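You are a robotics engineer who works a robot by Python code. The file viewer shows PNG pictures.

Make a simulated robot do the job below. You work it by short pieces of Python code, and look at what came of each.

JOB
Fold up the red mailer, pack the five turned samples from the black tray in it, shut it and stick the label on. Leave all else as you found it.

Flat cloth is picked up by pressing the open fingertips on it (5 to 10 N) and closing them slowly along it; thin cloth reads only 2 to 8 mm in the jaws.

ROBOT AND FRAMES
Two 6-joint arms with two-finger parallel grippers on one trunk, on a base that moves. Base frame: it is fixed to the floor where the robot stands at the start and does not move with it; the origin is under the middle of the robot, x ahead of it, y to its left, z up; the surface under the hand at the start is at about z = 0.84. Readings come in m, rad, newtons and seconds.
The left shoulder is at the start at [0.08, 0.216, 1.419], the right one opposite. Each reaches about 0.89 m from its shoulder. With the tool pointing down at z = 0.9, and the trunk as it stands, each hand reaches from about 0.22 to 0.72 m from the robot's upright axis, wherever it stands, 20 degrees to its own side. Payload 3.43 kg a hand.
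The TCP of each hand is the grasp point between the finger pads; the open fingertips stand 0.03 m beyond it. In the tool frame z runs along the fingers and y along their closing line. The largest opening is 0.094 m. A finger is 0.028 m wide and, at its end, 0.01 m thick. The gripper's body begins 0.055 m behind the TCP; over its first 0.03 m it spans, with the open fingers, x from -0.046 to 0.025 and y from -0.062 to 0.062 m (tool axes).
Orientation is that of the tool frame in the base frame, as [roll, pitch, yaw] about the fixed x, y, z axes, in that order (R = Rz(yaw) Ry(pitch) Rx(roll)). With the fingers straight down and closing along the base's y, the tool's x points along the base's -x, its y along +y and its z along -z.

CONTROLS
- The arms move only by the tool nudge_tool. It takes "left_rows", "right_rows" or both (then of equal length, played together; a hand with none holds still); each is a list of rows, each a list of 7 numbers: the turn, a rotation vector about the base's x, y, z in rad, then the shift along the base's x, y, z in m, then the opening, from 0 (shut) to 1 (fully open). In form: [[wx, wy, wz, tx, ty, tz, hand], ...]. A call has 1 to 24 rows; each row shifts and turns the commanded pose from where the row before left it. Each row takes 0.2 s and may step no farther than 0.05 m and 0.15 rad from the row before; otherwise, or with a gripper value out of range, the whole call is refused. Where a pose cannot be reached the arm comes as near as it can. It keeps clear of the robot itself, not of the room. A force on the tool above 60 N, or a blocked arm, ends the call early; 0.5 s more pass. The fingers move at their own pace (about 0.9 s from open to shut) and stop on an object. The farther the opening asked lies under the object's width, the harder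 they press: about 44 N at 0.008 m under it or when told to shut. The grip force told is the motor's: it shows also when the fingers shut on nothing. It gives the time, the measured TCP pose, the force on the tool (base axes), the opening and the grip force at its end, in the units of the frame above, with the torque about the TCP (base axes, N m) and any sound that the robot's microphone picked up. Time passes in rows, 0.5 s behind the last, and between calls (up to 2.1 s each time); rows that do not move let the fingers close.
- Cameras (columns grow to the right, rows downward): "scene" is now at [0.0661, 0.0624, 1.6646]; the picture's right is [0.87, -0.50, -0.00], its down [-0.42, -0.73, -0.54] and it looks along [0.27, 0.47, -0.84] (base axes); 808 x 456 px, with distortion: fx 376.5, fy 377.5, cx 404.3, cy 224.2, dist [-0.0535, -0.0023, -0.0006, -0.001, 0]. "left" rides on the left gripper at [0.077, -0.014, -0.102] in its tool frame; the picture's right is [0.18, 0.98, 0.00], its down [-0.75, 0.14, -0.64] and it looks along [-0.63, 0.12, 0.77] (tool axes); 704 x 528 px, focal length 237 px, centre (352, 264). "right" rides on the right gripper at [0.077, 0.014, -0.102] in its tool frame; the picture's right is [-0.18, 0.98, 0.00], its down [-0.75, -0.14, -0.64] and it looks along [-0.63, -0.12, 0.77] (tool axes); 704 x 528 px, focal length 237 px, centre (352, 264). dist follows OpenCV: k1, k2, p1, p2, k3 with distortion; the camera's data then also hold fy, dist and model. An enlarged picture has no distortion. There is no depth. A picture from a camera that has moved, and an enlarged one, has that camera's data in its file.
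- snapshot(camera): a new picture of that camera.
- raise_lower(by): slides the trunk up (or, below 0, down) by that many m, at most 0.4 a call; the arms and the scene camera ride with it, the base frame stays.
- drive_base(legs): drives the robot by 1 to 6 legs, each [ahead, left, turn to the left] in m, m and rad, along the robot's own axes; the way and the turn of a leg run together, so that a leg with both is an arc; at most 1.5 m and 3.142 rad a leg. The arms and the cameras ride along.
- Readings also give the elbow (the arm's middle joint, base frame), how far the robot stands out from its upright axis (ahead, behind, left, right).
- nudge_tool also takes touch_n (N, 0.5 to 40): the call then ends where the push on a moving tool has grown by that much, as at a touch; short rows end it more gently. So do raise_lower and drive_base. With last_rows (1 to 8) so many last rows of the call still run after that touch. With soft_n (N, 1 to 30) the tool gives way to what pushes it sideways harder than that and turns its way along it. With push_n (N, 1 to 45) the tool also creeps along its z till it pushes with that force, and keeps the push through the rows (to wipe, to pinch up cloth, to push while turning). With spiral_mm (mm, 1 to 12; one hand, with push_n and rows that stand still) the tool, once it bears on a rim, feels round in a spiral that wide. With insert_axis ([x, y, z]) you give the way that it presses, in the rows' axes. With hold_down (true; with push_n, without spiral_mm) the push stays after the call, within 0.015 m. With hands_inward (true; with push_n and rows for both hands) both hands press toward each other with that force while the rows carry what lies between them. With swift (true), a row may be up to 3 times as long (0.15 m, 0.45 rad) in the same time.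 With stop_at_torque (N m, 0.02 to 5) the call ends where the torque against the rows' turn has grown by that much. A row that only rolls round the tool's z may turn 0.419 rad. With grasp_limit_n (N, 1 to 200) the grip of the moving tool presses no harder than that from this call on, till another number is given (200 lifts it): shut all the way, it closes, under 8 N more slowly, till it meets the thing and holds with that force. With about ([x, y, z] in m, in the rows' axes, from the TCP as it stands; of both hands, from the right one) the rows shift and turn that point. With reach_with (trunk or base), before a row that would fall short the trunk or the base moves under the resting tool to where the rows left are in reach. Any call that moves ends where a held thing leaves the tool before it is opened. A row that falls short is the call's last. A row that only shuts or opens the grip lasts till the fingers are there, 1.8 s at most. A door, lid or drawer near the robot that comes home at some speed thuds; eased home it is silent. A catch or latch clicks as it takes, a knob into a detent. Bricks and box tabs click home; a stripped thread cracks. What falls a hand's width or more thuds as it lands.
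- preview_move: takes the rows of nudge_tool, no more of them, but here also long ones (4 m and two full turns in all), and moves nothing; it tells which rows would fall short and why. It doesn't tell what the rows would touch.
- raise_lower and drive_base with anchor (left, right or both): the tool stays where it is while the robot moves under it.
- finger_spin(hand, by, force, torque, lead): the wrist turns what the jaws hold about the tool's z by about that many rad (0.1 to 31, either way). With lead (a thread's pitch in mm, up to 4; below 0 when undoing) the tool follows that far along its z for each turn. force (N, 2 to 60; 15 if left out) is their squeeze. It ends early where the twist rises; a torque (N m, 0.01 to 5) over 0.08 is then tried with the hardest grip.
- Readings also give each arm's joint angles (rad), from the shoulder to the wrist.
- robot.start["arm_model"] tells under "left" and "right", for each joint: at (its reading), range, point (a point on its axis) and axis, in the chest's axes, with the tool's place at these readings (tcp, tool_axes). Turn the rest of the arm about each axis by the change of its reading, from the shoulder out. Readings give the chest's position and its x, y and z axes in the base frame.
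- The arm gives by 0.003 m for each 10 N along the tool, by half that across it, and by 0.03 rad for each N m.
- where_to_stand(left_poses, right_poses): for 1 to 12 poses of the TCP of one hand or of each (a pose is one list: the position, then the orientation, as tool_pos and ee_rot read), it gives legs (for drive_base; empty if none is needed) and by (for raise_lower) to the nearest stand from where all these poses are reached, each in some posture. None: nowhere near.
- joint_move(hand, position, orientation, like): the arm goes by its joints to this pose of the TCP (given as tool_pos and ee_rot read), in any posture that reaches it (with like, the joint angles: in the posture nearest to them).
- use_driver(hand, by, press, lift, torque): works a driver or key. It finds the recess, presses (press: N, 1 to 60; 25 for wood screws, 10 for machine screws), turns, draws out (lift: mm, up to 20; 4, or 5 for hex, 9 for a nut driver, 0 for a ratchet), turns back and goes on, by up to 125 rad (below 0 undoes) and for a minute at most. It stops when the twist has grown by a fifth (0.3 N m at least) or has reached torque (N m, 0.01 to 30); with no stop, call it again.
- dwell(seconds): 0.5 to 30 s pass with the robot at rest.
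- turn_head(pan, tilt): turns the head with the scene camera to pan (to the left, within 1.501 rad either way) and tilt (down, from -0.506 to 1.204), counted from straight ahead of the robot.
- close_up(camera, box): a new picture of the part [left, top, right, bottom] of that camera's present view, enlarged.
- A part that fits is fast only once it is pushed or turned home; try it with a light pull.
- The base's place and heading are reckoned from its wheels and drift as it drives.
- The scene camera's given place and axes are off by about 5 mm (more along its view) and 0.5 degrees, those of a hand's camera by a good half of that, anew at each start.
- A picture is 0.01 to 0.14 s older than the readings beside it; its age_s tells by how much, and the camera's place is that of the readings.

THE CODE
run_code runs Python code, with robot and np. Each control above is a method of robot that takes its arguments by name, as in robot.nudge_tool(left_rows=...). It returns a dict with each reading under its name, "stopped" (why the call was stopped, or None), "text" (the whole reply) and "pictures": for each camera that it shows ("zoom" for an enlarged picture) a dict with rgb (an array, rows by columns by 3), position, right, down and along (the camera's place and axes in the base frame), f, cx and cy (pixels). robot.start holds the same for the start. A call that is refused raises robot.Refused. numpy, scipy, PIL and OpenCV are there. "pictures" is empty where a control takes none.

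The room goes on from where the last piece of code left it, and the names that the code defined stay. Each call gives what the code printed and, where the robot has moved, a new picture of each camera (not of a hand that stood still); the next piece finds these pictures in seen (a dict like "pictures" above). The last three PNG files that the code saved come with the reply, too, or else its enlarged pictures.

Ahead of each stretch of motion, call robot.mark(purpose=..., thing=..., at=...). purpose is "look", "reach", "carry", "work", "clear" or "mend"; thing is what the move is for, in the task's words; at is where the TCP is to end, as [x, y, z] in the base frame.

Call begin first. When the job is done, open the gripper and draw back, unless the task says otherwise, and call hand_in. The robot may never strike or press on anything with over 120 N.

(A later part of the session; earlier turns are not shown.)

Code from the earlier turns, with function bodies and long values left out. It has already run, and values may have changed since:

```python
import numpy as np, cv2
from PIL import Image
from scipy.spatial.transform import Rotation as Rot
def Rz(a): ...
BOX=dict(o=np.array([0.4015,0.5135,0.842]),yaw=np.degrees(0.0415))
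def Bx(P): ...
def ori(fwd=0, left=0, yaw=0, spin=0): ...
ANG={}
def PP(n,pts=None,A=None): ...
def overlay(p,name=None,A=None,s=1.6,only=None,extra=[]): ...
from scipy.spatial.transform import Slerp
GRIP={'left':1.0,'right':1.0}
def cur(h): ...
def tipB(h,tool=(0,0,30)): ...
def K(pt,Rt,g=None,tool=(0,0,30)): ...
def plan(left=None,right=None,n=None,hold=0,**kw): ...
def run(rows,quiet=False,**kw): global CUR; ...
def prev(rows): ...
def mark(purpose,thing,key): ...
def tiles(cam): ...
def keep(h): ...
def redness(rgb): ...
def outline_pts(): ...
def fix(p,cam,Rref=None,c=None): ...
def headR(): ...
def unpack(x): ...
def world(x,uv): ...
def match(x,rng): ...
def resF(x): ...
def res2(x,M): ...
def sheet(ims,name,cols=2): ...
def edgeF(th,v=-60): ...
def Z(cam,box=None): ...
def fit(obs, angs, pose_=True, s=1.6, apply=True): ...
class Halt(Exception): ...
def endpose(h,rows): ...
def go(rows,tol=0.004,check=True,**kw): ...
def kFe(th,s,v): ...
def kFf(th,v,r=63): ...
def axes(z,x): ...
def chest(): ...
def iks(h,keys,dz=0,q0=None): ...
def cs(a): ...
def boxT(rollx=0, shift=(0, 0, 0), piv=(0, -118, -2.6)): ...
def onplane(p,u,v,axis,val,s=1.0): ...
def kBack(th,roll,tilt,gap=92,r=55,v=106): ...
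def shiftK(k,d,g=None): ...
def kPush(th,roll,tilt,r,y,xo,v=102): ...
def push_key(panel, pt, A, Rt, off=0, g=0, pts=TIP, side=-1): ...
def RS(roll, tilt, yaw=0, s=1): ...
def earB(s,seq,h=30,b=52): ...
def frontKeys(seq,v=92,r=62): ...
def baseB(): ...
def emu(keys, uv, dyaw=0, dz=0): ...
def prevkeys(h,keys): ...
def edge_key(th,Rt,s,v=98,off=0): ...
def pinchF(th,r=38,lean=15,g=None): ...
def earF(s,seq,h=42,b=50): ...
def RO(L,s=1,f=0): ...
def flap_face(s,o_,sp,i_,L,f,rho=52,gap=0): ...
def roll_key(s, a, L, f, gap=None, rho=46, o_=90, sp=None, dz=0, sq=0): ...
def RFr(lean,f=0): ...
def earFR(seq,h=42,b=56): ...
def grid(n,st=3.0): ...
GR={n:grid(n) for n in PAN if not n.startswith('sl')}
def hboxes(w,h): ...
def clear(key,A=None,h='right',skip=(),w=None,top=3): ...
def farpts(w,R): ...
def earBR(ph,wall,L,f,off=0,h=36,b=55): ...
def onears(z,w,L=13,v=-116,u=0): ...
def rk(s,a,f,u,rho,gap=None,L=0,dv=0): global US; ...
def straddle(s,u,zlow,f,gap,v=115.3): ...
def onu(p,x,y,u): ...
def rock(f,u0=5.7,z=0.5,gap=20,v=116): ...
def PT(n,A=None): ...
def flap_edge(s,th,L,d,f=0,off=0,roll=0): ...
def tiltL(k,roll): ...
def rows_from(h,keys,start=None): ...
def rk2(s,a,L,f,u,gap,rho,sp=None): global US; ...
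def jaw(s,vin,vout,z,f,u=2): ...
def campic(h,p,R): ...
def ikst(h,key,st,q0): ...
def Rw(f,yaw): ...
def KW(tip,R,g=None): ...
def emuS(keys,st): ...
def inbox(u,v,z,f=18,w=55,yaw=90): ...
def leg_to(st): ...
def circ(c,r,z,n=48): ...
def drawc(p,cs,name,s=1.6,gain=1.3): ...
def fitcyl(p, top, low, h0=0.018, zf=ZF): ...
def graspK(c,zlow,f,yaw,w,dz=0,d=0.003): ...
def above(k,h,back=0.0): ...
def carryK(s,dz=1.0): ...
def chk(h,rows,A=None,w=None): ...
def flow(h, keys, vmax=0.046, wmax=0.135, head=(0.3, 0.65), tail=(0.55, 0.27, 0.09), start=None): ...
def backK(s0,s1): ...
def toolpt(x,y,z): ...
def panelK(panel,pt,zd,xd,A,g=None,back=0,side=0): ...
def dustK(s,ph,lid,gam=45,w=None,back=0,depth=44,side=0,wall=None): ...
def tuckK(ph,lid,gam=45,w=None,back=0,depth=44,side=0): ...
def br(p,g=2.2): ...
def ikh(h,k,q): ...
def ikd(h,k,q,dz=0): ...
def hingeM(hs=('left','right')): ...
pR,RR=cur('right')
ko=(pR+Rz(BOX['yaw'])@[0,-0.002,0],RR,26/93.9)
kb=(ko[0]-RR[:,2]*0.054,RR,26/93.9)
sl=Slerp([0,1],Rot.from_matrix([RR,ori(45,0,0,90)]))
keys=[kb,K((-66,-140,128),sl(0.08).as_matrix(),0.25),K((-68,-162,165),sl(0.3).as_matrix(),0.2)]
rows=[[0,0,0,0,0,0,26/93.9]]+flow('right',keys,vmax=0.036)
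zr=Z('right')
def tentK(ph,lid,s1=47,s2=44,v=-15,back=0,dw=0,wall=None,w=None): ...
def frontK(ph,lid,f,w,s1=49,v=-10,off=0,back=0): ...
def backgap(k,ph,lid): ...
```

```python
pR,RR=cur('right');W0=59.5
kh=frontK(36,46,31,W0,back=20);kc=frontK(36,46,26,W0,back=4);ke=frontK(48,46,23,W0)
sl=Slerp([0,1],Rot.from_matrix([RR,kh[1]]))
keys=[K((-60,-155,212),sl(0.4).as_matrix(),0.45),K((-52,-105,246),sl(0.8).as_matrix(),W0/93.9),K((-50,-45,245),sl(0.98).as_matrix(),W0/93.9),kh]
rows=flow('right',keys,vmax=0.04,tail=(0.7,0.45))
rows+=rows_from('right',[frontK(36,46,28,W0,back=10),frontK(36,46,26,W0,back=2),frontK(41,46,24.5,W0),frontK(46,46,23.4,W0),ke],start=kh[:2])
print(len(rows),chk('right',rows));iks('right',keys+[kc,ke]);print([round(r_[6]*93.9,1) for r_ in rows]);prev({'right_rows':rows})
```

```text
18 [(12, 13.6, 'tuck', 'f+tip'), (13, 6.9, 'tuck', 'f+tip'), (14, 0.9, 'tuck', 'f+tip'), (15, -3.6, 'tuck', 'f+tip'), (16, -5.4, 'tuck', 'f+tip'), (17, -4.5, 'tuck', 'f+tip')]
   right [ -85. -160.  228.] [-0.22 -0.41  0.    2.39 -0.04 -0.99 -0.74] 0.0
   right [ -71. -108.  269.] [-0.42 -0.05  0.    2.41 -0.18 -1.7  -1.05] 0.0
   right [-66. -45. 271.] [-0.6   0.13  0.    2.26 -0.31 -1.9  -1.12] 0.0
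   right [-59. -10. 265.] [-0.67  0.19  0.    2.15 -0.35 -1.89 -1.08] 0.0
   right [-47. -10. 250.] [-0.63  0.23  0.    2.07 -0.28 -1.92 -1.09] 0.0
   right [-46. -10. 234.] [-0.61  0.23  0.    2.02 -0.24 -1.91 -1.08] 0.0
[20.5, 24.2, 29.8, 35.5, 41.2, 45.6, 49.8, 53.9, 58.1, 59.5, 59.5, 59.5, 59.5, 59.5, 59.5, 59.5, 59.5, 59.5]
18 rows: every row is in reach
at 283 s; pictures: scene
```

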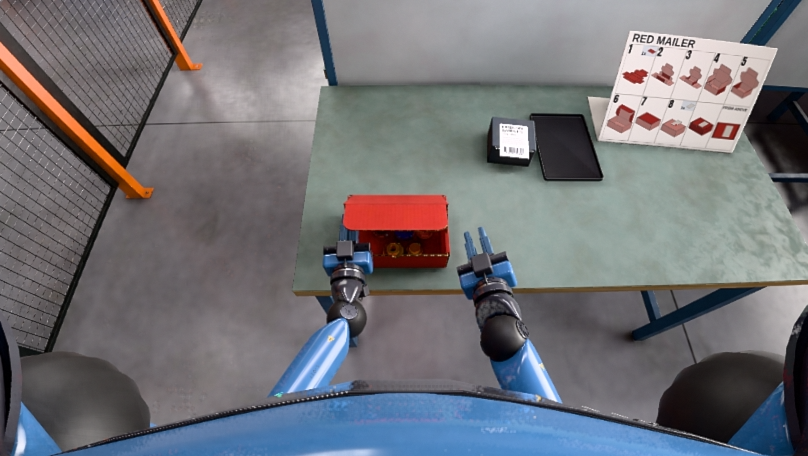

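```python
for i,r_ in enumerate(rows): r_[6]=[24,34,44,54][i]/93.9 if i<4 else W0/93.9
print(chk('right',rows[:12]))
mark('reach','tuck flap of the mailer lid',ke)
r=go({'right_rows':rows});ANG['tuck']=48
print(hingeM())
zr=Z('right');Image.fromarray(overlay(br(zr),only=['dR','lid','tuck','front','sR'])).save('a.png')
z=Z('scene',[290,130,530,300]);overlay(z,'o.png',only=['lid','tuck','front','back']);
```

```text
[]
t=286.6 stopped=None
left tip [ -2.3 103.7 118.9] F [-0.8 -2.9  2.2] T [0.3, -0.26, 0.02] open 0.0067 grip 35.1
right tip [-33.4 -10.6 207.6] F [1.5 1.4 1.8] T [0.04, 0.05, 0.0] open 0.0591 grip 0.0
right joints allow a turn about the tool's z of: [4.014, -1.92]
chest z 1.437
[-0.054, 0.515]
at 287 s; pictures: scene, right, a.png, o.png
```

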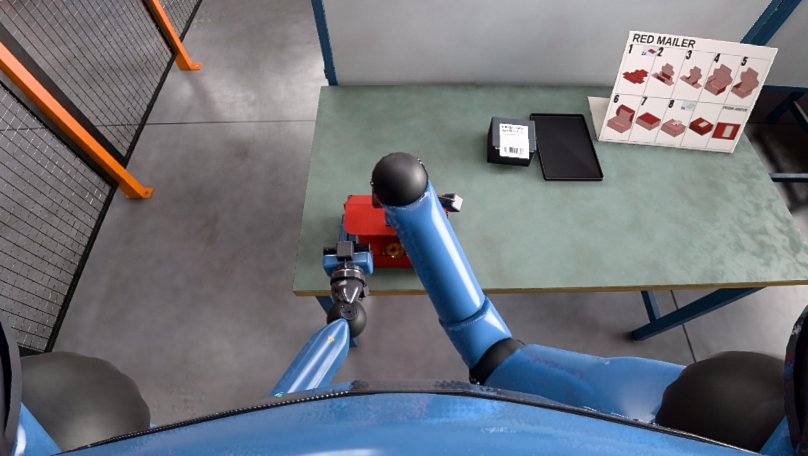

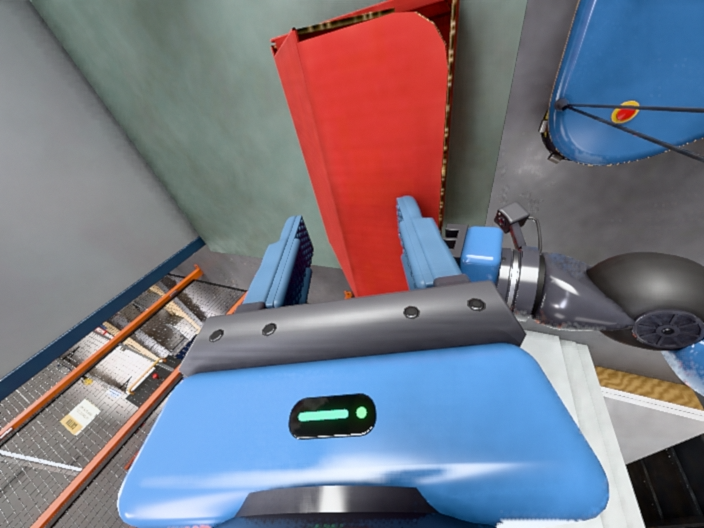

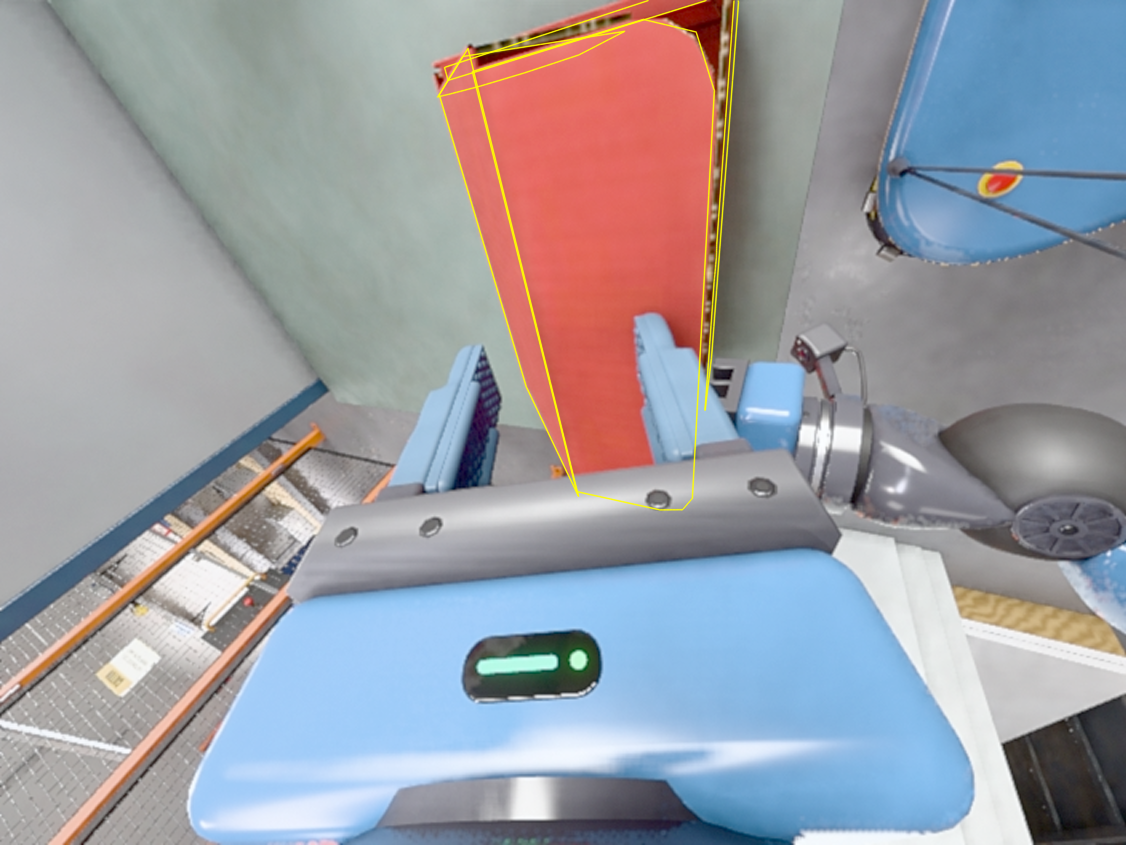

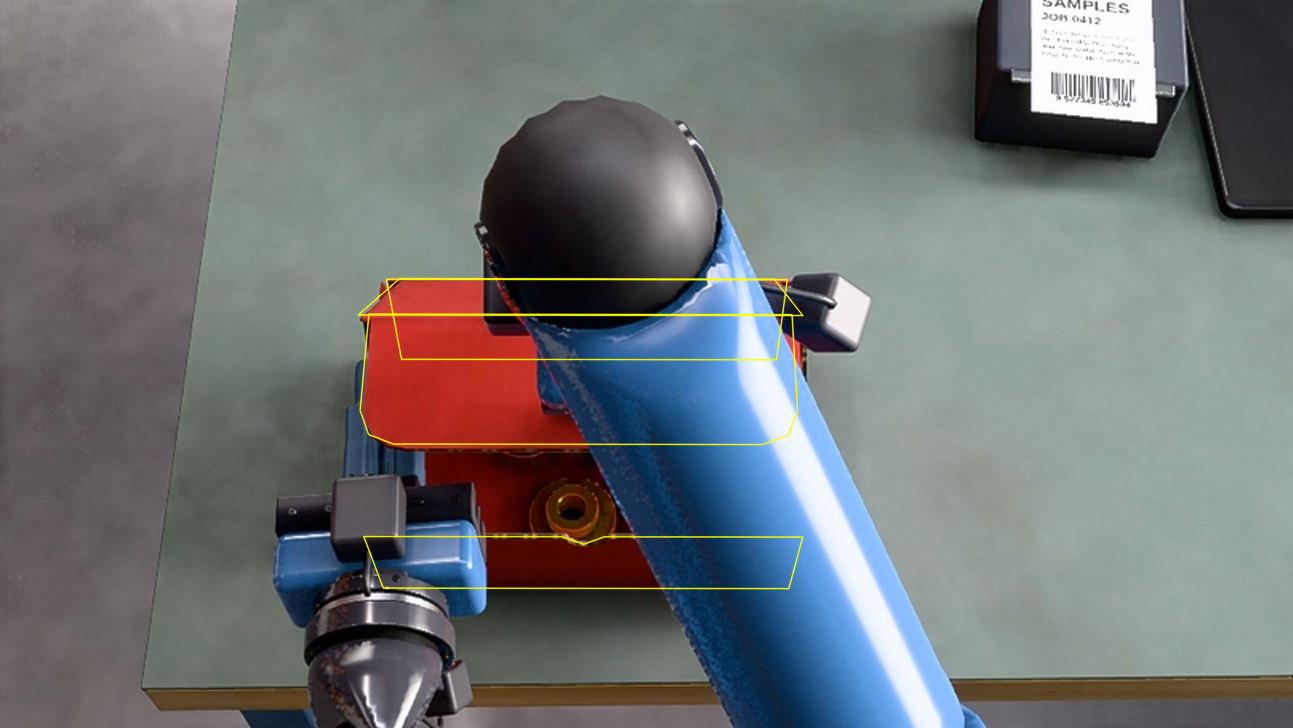

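```python
pL,RL=cur('left');ANG['tuck']=51
ko=(pL+Rz(BOX['yaw'])@[0,0.002,0],RL,26/93.9)
kb=(ko[0]-RL[:,2]*0.054+[0,0,-0.002],RL,26/93.9)
Rwait=ori(45,0,0,0)
sl=Slerp([0,1],Rot.from_matrix([RL,Rwait]))
keys=[kb,K((-66,140,120),sl(0.1).as_matrix(),26/93.9),K((-58,180,132),sl(0.5).as_matrix(),0.1),K((-40,200,150),Rwait,0)]
GRIP['left']=26/93.9
rows=[[0,0,0,0,0,0,26/93.9]]+flow('left',keys,vmax=0.036)
for i,r_ in enumerate(rows): r_[6]=26/93.9 if i<7 else 0.0
print(len(rows),chk('left',rows,{'dL':91}));iks('left',keys)
mark('clear','left dust flap of the mailer',keys[-1])
r=go({'left_rows':rows});ANG['dL']=90
print(hingeM())
zl=Z('left');Image.fromarray(overlay(br(zl),only=['dL','lid','tuck','front','sL','back'])).save('a.png')
z=Z('scene',[290,130,530,300]);overlay(z,'o.png',only=['lid','tuck','front','back']);
```

```text
12 [(0, 4.1, 'dL', 'f+'), (1, 3.8, 'dL', 'f+'), (2, 6.3, 'dL', 'f+tip')]
   left [-86. 101. 124.] [-0.62 -0.42  0.    1.76 -1.72 -0.68  1.89] 0.0
   left [-96. 139. 124.] [-0.45 -0.5   0.    1.86 -1.65 -0.49  1.79] 0.0
   left [-85. 179. 145.] [-0.14 -0.51  0.    2.11 -0.32 -0.48  0.38] 0.0
   left [-61. 200. 171.] [ 0.01 -0.3   0.    2.24  0.01 -1.15 -0.01] 0.0
t=290.0 stopped=None
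left tip [-40.8 201.7 148. ] F [-0.6  0.3 -0.1] T [0.05, 0.04, 0.03] open 0.0000 grip 34.2
right tip [-33.8 -10.5 207.6] F [-0.1  0.1  0.7] T [0.02, 0.06, 0.04] open 0.0592 grip 0.1
left joints allow a turn about the tool's z of: [2.967, -2.967]
chest z 1.437
[-0.031, 0.134]
at 290 s; pictures: scene, left, a.png, o.png
```

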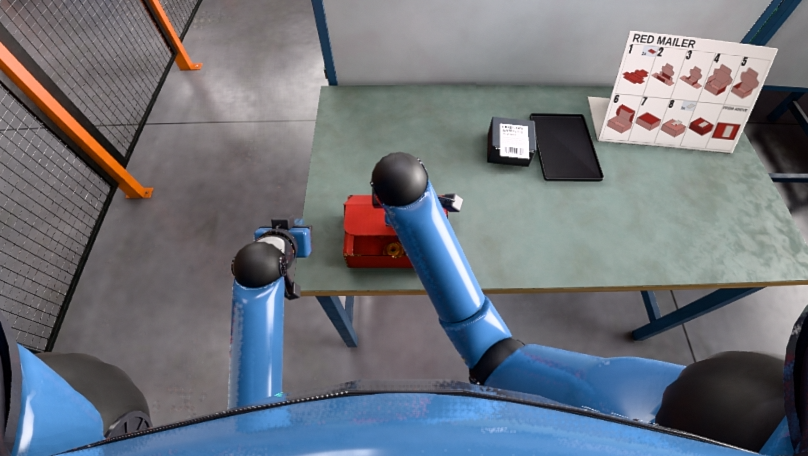

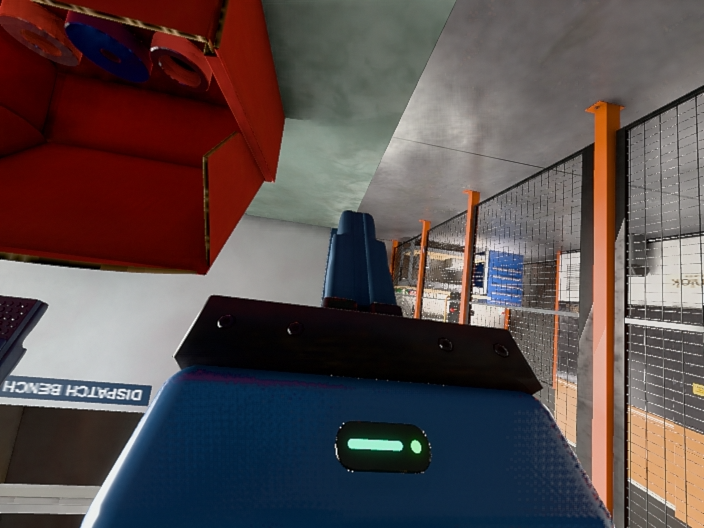

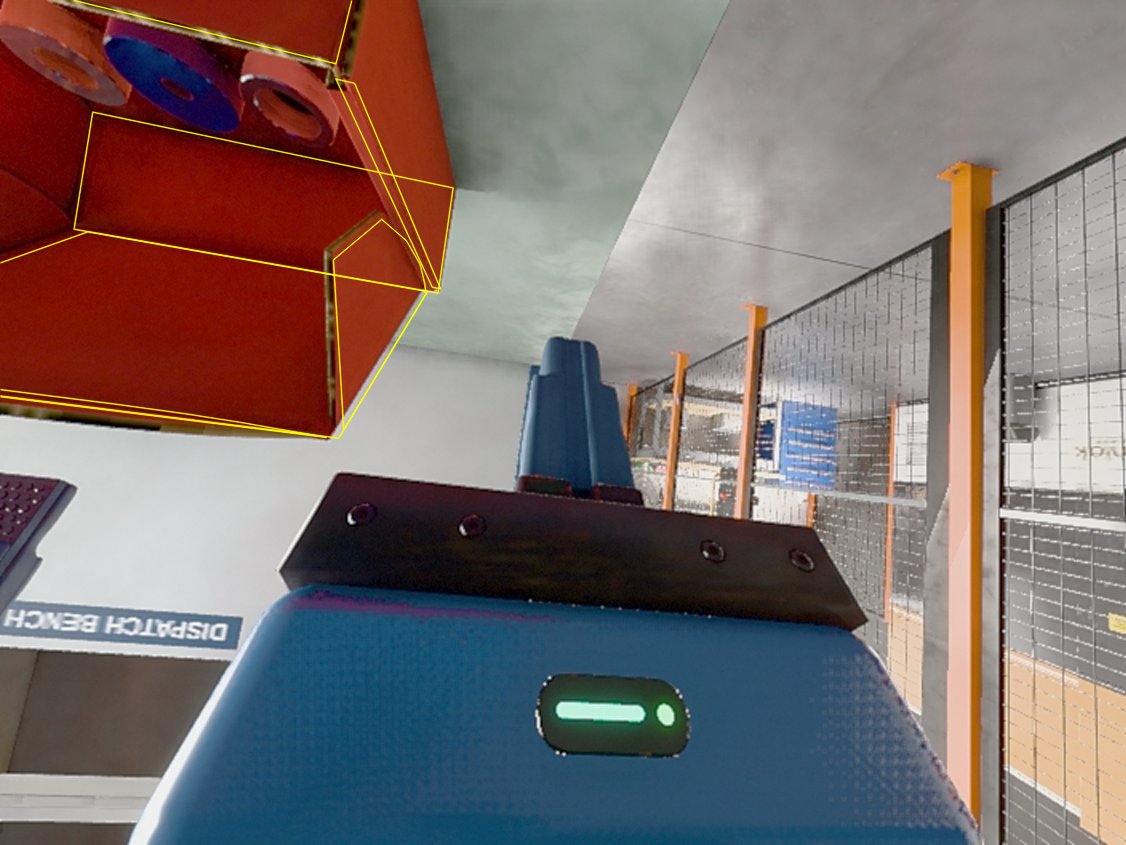

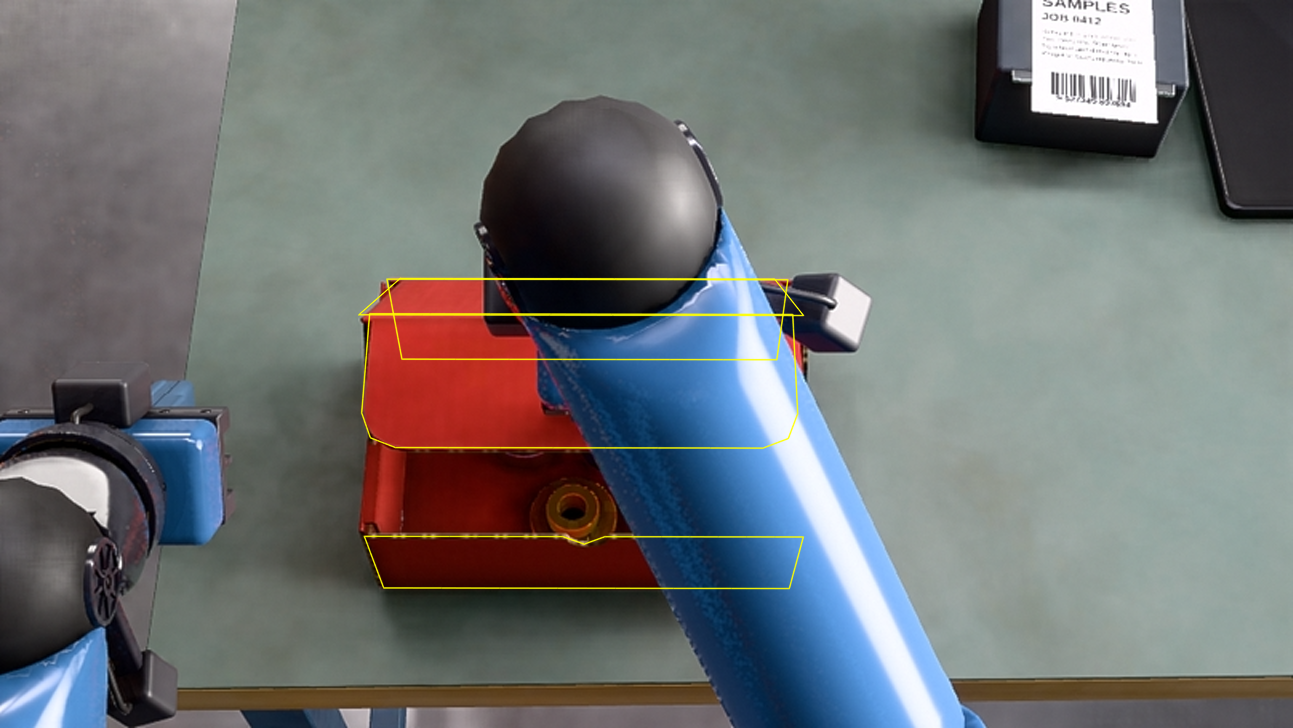

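```python
seq=[(53,46.2,21.8),(61,46.7,18.8),(69,47.3,15.8),(77,48.1,13.2),(84,49,11.3),(89,49.8,10.6),(91,50,10.4)]
keys=[frontK(p,l,f,W0) for p,l,f in seq]
for (p,l,f),k in zip(seq,keys): print(p,l,f,backgap(k,p,l))
rows=rows_from('right',keys,start=ke[:2])
mark('work','tuck flap of the mailer lid',keys[-1])
r=go({'right_rows':rows});ANG.update(tuck=91,lid=50);kland=keys[-1]
print(hingeM())
zl=Z('left');zr=Z('right')
Image.fromarray(np.hstack([overlay(br(zl),s=1.3,only=['dL','lid','tuck','front','back']),overlay(br(zr),s=1.3,only=['dR','lid','tuck','front','back'])])).save('a.png')
z=Z('scene',[290,130,530,300]);overlay(z,'o.png',only=['lid','tuck','front','back']);
```

```text
53 46.2 21.8 (np.float64(-12.9), np.float64(18.0))
61 46.7 18.8 (np.float64(-2.7), np.float64(11.8))
69 47.3 15.8 (np.float64(7.6), np.float64(6.8))
77 48.1 13.2 (np.float64(17.2), np.float64(2.9))
84 49 11.3 (np.float64(25.5), np.float64(0.3))
89 49.8 10.6 (np.float64(31.1), np.float64(-0.9))
91 50 10.4 (np.float64(33.1), np.float64(-1.2))
t=291.9 stopped=None
left tip [-41.1 201.3 148.3] F [0.  0.2 0.1] T [-0.01, -0.02, -0.01] open 0.0000 grip 33.7
right tip [-26.3 -10.2 154.7] F [-2.4  0.3  3.8] T [-0.01, 0.17, -0.02] open 0.0592 grip 0.4
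right joints allow a turn about the tool's z of: [4.014, -1.92]
chest z 1.437
[-0.004, 0.353]
at 292 s; pictures: scene, right, a.png, o.png
```

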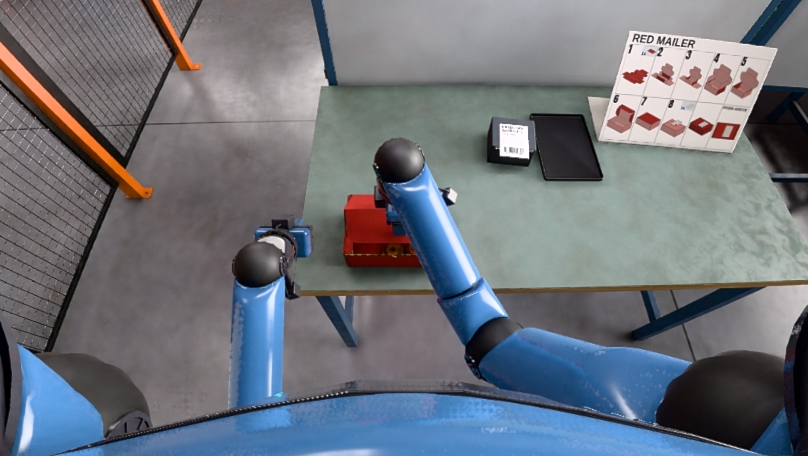

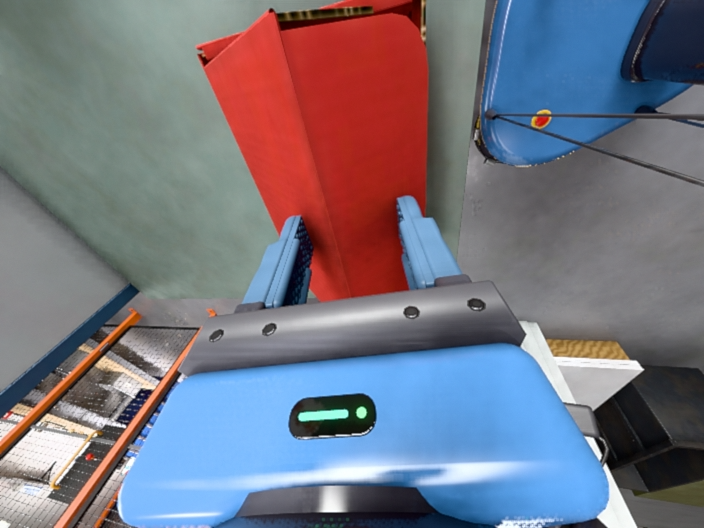

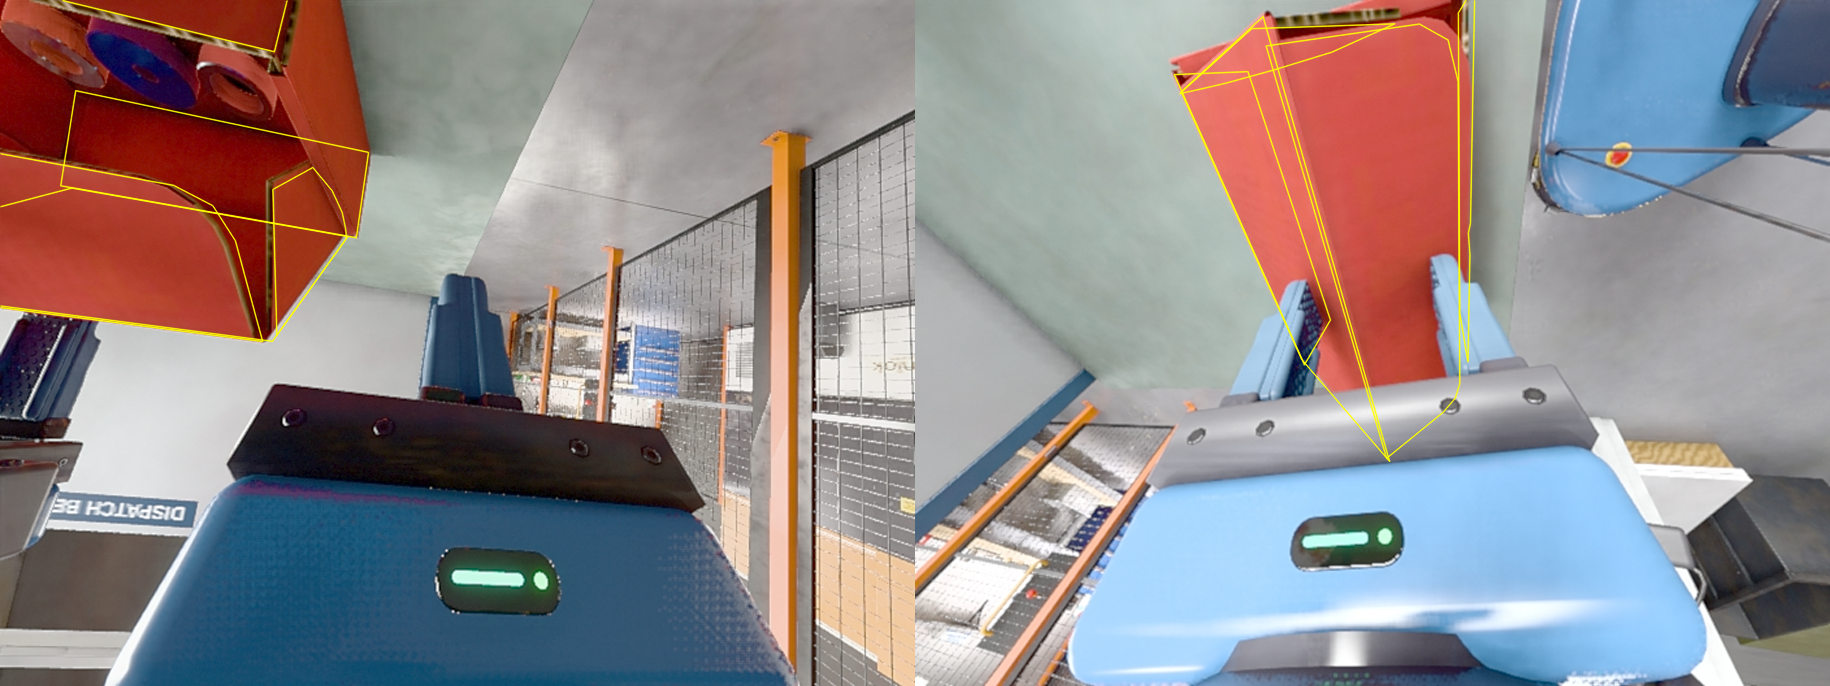

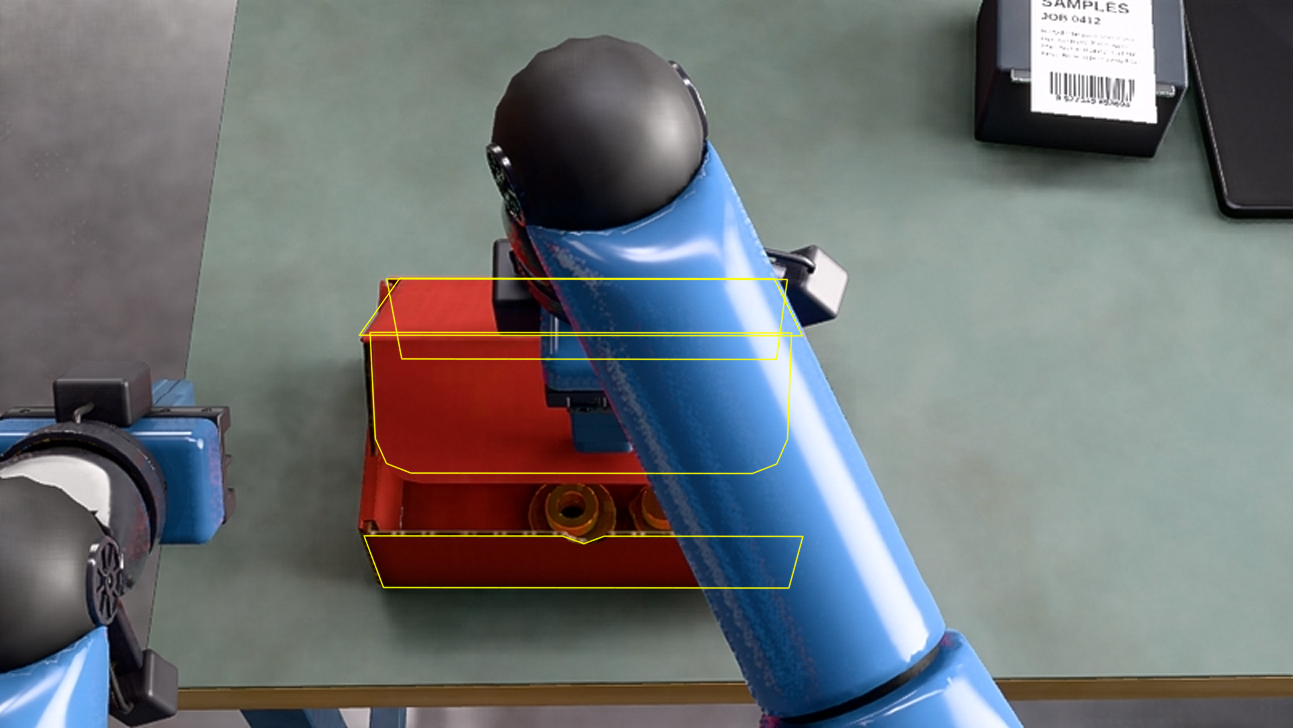

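```python
seq=[(91,50),(96.5,52),(102,55),(107,58),(107,61),(107,62.5)]
keys=[tentK(p,l,49,33,v=-10,dw=-1.2) for p,l in seq]
for (p,l),k in zip(seq,keys):
    Rb=Rz(BOX['yaw']).T@k[1];print(p,l,'f %.1f w %.1f'%(np.degrees(np.arctan2(Rb[0,2],-Rb[2,2])),k[2]*93.9),np.round(Bx(k[0]+k[1][:,2]*.03),1),np.round(PP('tuck',[(376,0,-2.6)],{**ANG,'tuck':p,'lid':l})[0]))
print(np.round(Bx(kland[0]+kland[1][:,2]*.03),1))
rows=rows_from('right',keys[1:],start=kland[:2])
for r_,w in zip(rows,(56.3,53.1,49.9,49.9,49.9)): r_[6]=w/93.9
print([round(np.linalg.norm(r_[:3]),3) for r_ in rows]);prev({'right_rows':rows})
```

```text
91 50 f 11.2 w 59.2 [-25.8 -10.  153.4] [-72.   0. 132.]
96.5 52 f 16.9 w 56.6 [-26.6 -10.  148. ] [-68.   0. 122.]
102 55 f 23.8 w 53.8 [-28.2 -10.  140.9] [-64.   0. 110.]
107 58 f 30.5 w 51.3 [-29.4 -10.  134.1] [-60.   0. 100.]
107 61 f 33.5 w 51.3 [-32.2 -10.  128. ] [-61.   0.  92.]
107 62.5 f 35.0 w 51.3 [-33.5 -10.  125. ] [-62.   0.  88.]
[-26.2 -10.  153. ]
[np.float64(0.114), np.float64(0.12), np.float64(0.116), np.float64(0.052), np.float64(0.026)]
5 rows: every row is in reach
at 292 s; pictures: scene
```

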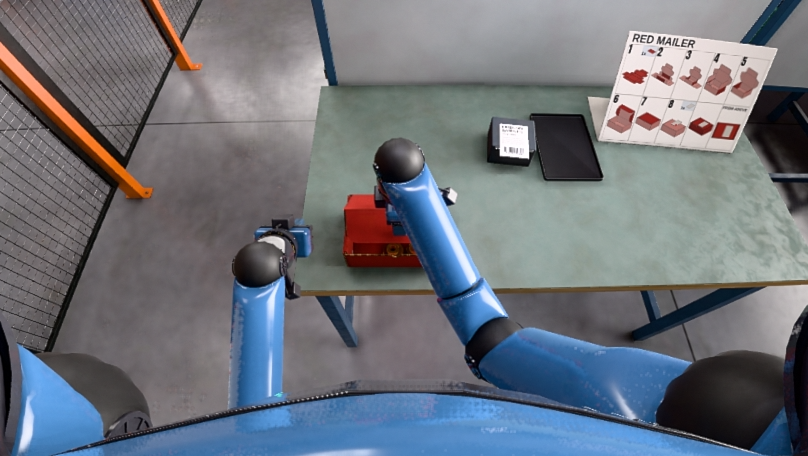

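```python
mark('work','tuck flap and lid of the mailer',keys[-1])
r=go({'right_rows':rows});ANG.update(tuck=107,lid=62.5);kt=keys[-1]
print(hingeM())
zl=Z('left');zr=Z('right')
Image.fromarray(np.hstack([overlay(br(zl),s=1.3,only=['dL','lid','tuck','front','back']),overlay(br(zr),s=1.3,only=['dR','lid','tuck','front','back'])])).save('a.png')
z=Z('scene',[290,130,530,300]);overlay(z,'o.png',only=['lid','tuck','front','back']);
```

```text
t=293.3 stopped=None
left tip [-40.4 201.5 150. ] F [0.  0.6 0.4] T [-0.02, 0.03, -0.01] open 0.0000 grip 33.7
right tip [-32.9  -9.3 126.6] F [-2.3  0.5  2.6] T [0.01, 0.1, -0.02] open 0.0498 grip 0.3
right joints allow a turn about the tool's z of: [3.84, -1.92]
chest z 1.437
[0.093, 0.279]
at 293 s; pictures: scene, right, a.png, o.png
```

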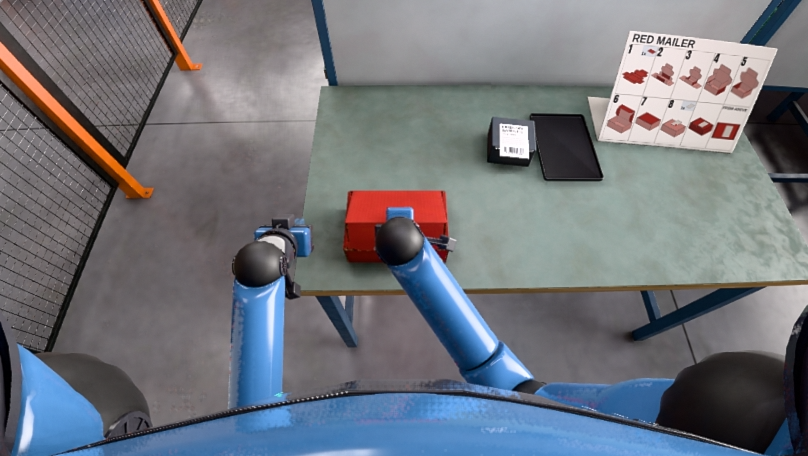

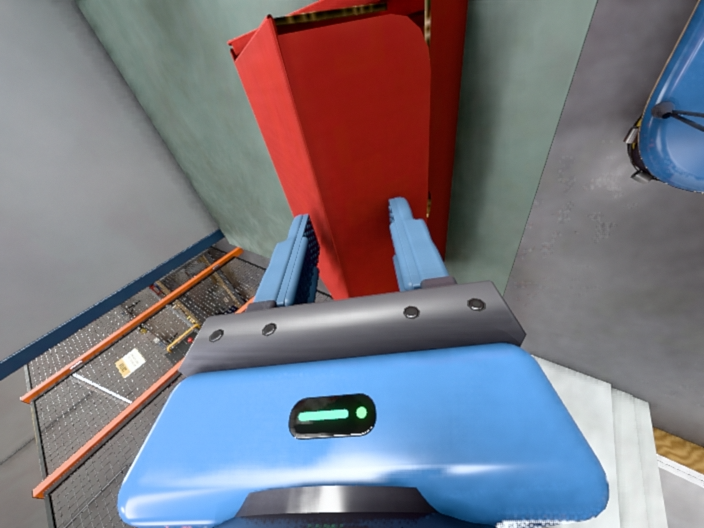

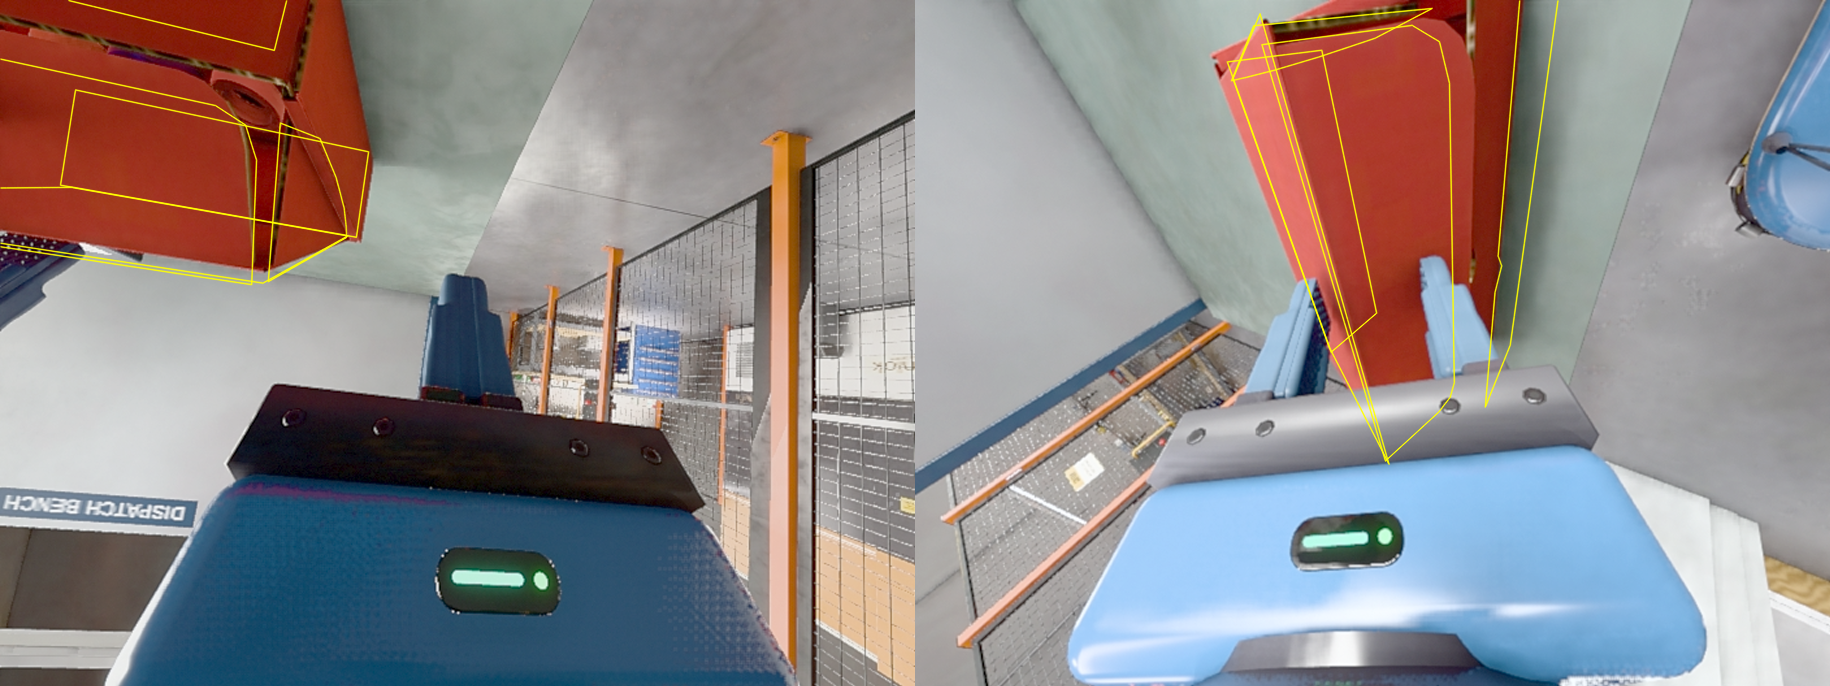

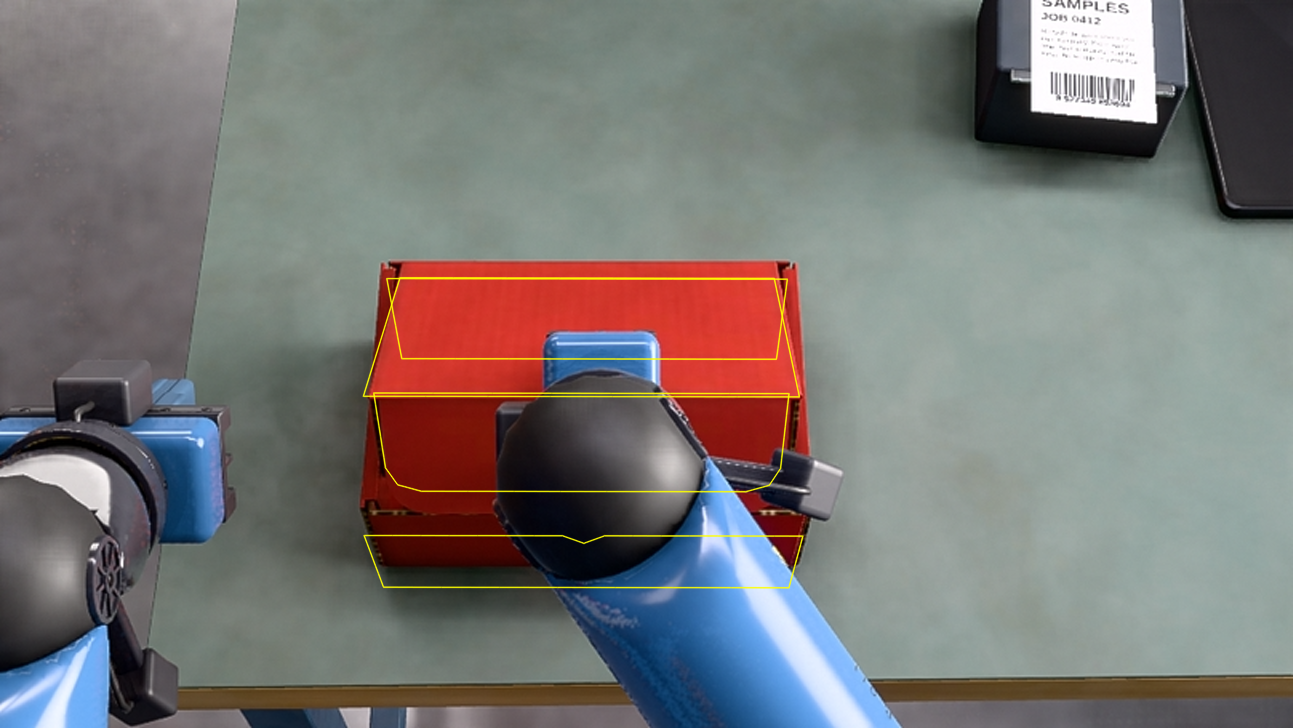

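```python
zl=Z('left',[60,0,340,210]);zr=Z('right',[220,0,500,210]);zs=Z('scene',[330,180,470,275])
up=lambda p,s=1.6: cv2.resize(br(p)['rgb'],None,fx=s,fy=s,interpolation=cv2.INTER_CUBIC)
Image.fromarray(up(zl)).save('a.png');Image.fromarray(up(zr)).save('b.png');Image.fromarray(up(zs)).save('c.png')
```

```text
at 293 s; pictures: a.png, b.png, c.png
```

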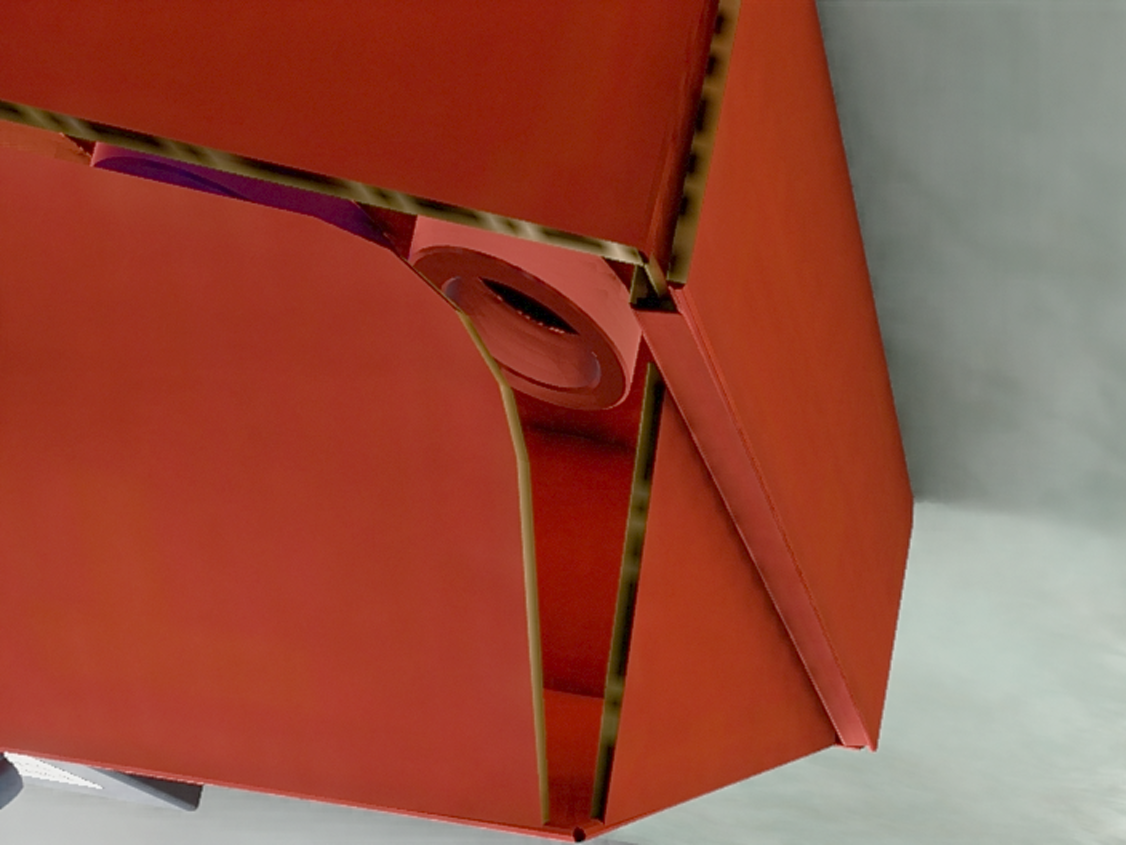

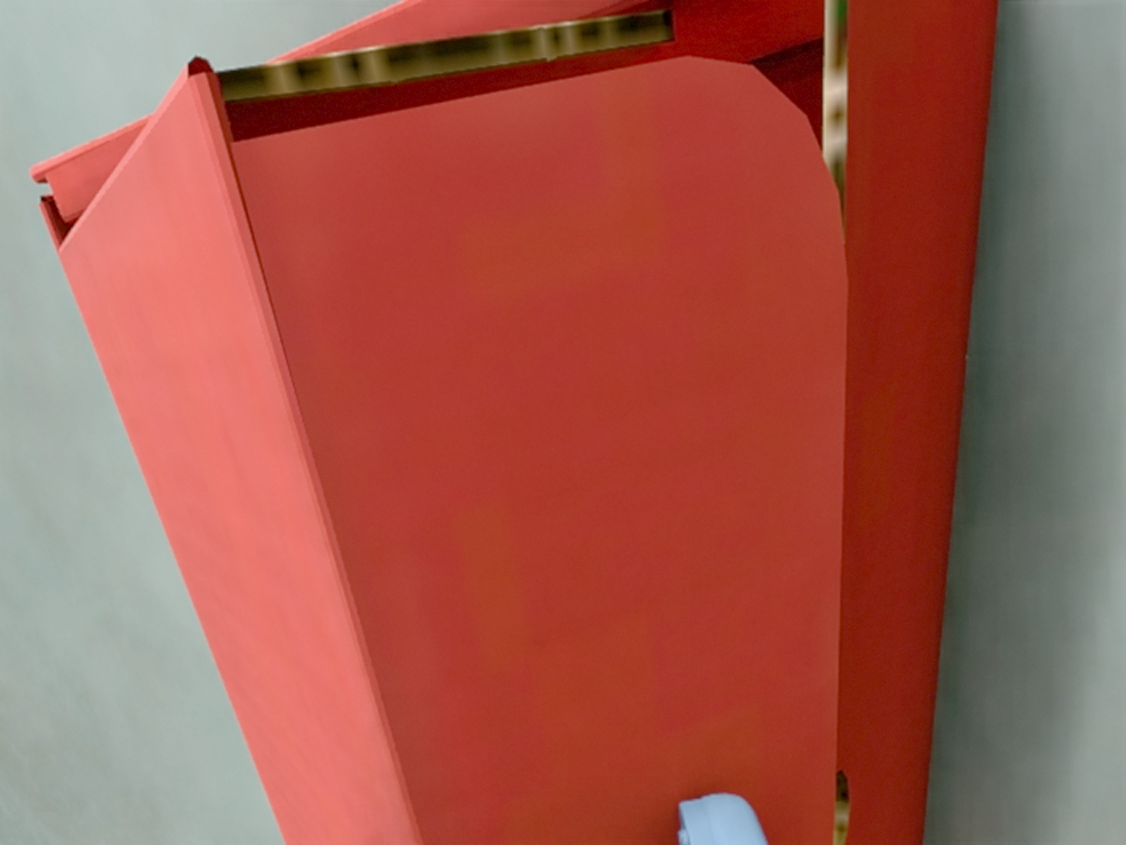

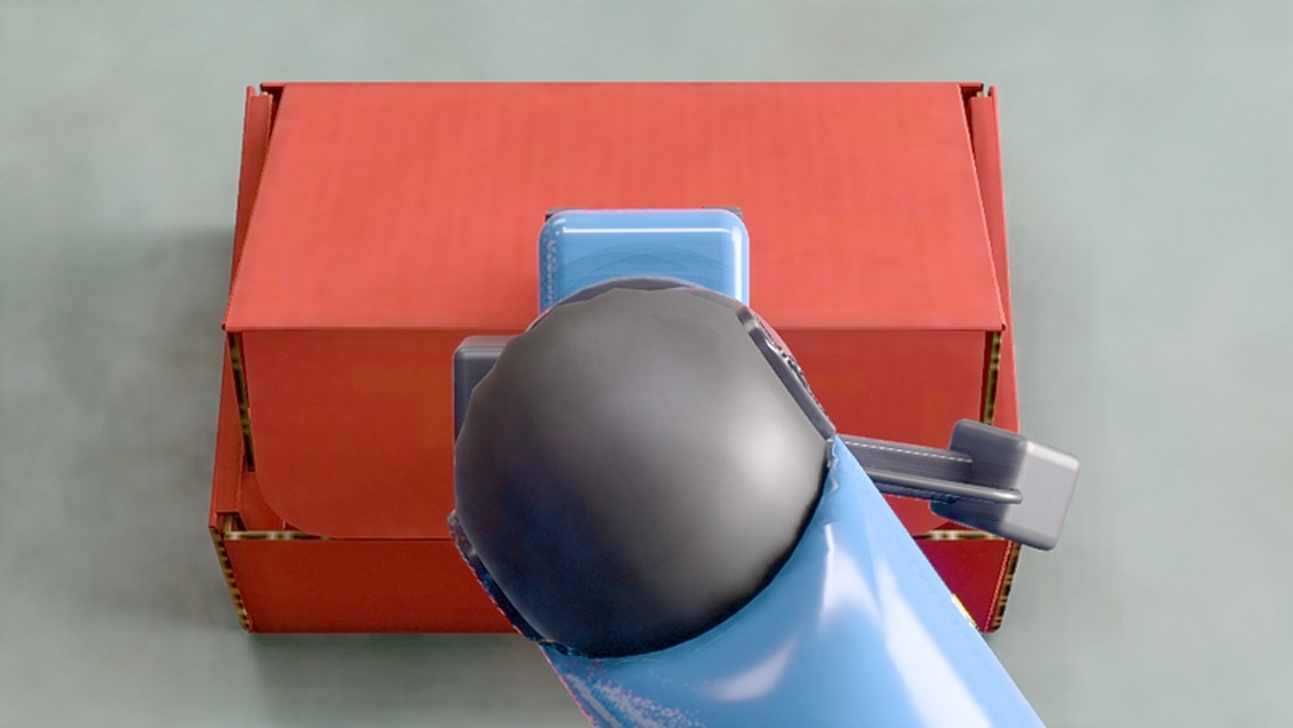

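```python
obs=[(zs,261,84,'back',(156,115,-2.6)),(zs,983,84,'back',(156,-115,-2.6)),(zs,224,328,'lid',(304.5,109,-2.6)),(zs,1004,328,'lid',(304.5,-109,-2.6)),
(zs,226,540,'front',(-154.5,115,-2.6)),(zs,1004,539,'front',(-154.5,-115,-2.6)),(zs,252,632,'front',(-76,115,-2.6)),(zs,986,632,'front',(-76,-115,-2.6)),(zs,335,538,'tuck',(376,85,-2.6)),
(zl,645,252,'front',(-154.5,115,-2.6)),(zl,580,838,'lid',(304.5,108.5,-2.6)),(zl,300,213,'tuck',(376,85,-2.6)),(zl,519,462,'tuck',(358,102,-2.6)),(zl,541,825,'tuck',(305,102.3,-2.6)),
(zr,197,62,'lid',(304.5,-108.5,-2.6)),(zr,690,57,'tuck',(358,-102,-2.6)),(zr,848,285,'tuck',(376,-85,-2.6)),(zr,42,203,'back',(156,-115,-2.6))]
fit(obs,['back','lid','tuck','front'])
print('tuck edge',np.round(PP('tuck',[(376,0,-2.6),(376,0,0)]),1).tolist(),'wall',np.round(PP('front',[(-154.5,50,0),(-154.5,50,-2.6)]),1).tolist())
k=cur('right')+(49.9/93.9,);print(tipB('right'),backgap(k,ANG['tuck'],ANG['lid']))
Rb=Rz(BOX['yaw']).T@k[1];zd=Rb[:,2];d=np.array([-zd[2],0,zd[0]]);P=Bx(k[0])+zd*29.5-d*25;T=PT('tuck');print('front finger',P,(P-T[:3,3])@T[:3,:3])
Image.fromarray(np.hstack([overlay(br(zl),s=1.2,only=['lid','tuck','front','back']),overlay(br(zr),s=1.2,only=['lid','tuck','front','back'])])).save('a.png')
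```

```text
shift [15.82  0.06  0.3 ] {'back': np.float64(90.8), 'lid': np.float64(59.8), 'tuck': np.float64(93.3), 'front': np.float64(86.8)} res [0.6 1.5 2.7 2.1 0.9 1.4 1.8 1.2 4.1 1.2 2.5 4.9 3.8 1.4 2.6 4.2 5.7 0.5]
tuck edge [[-86.3, 0.0, 86.2], [-84.0, 0.0, 85.0]] wall [[-80.1, 50.0, 76.2], [-82.6, 50.0, 76.0]]
[-48.8  -8.2 126.6] (np.float64(26.1), np.float64(3.0))
front finger [-69.66346981  -8.21259488 112.83027817] [344.7272468   -8.21259488   0.56390344]
at 293 s; pictures: a.png
```

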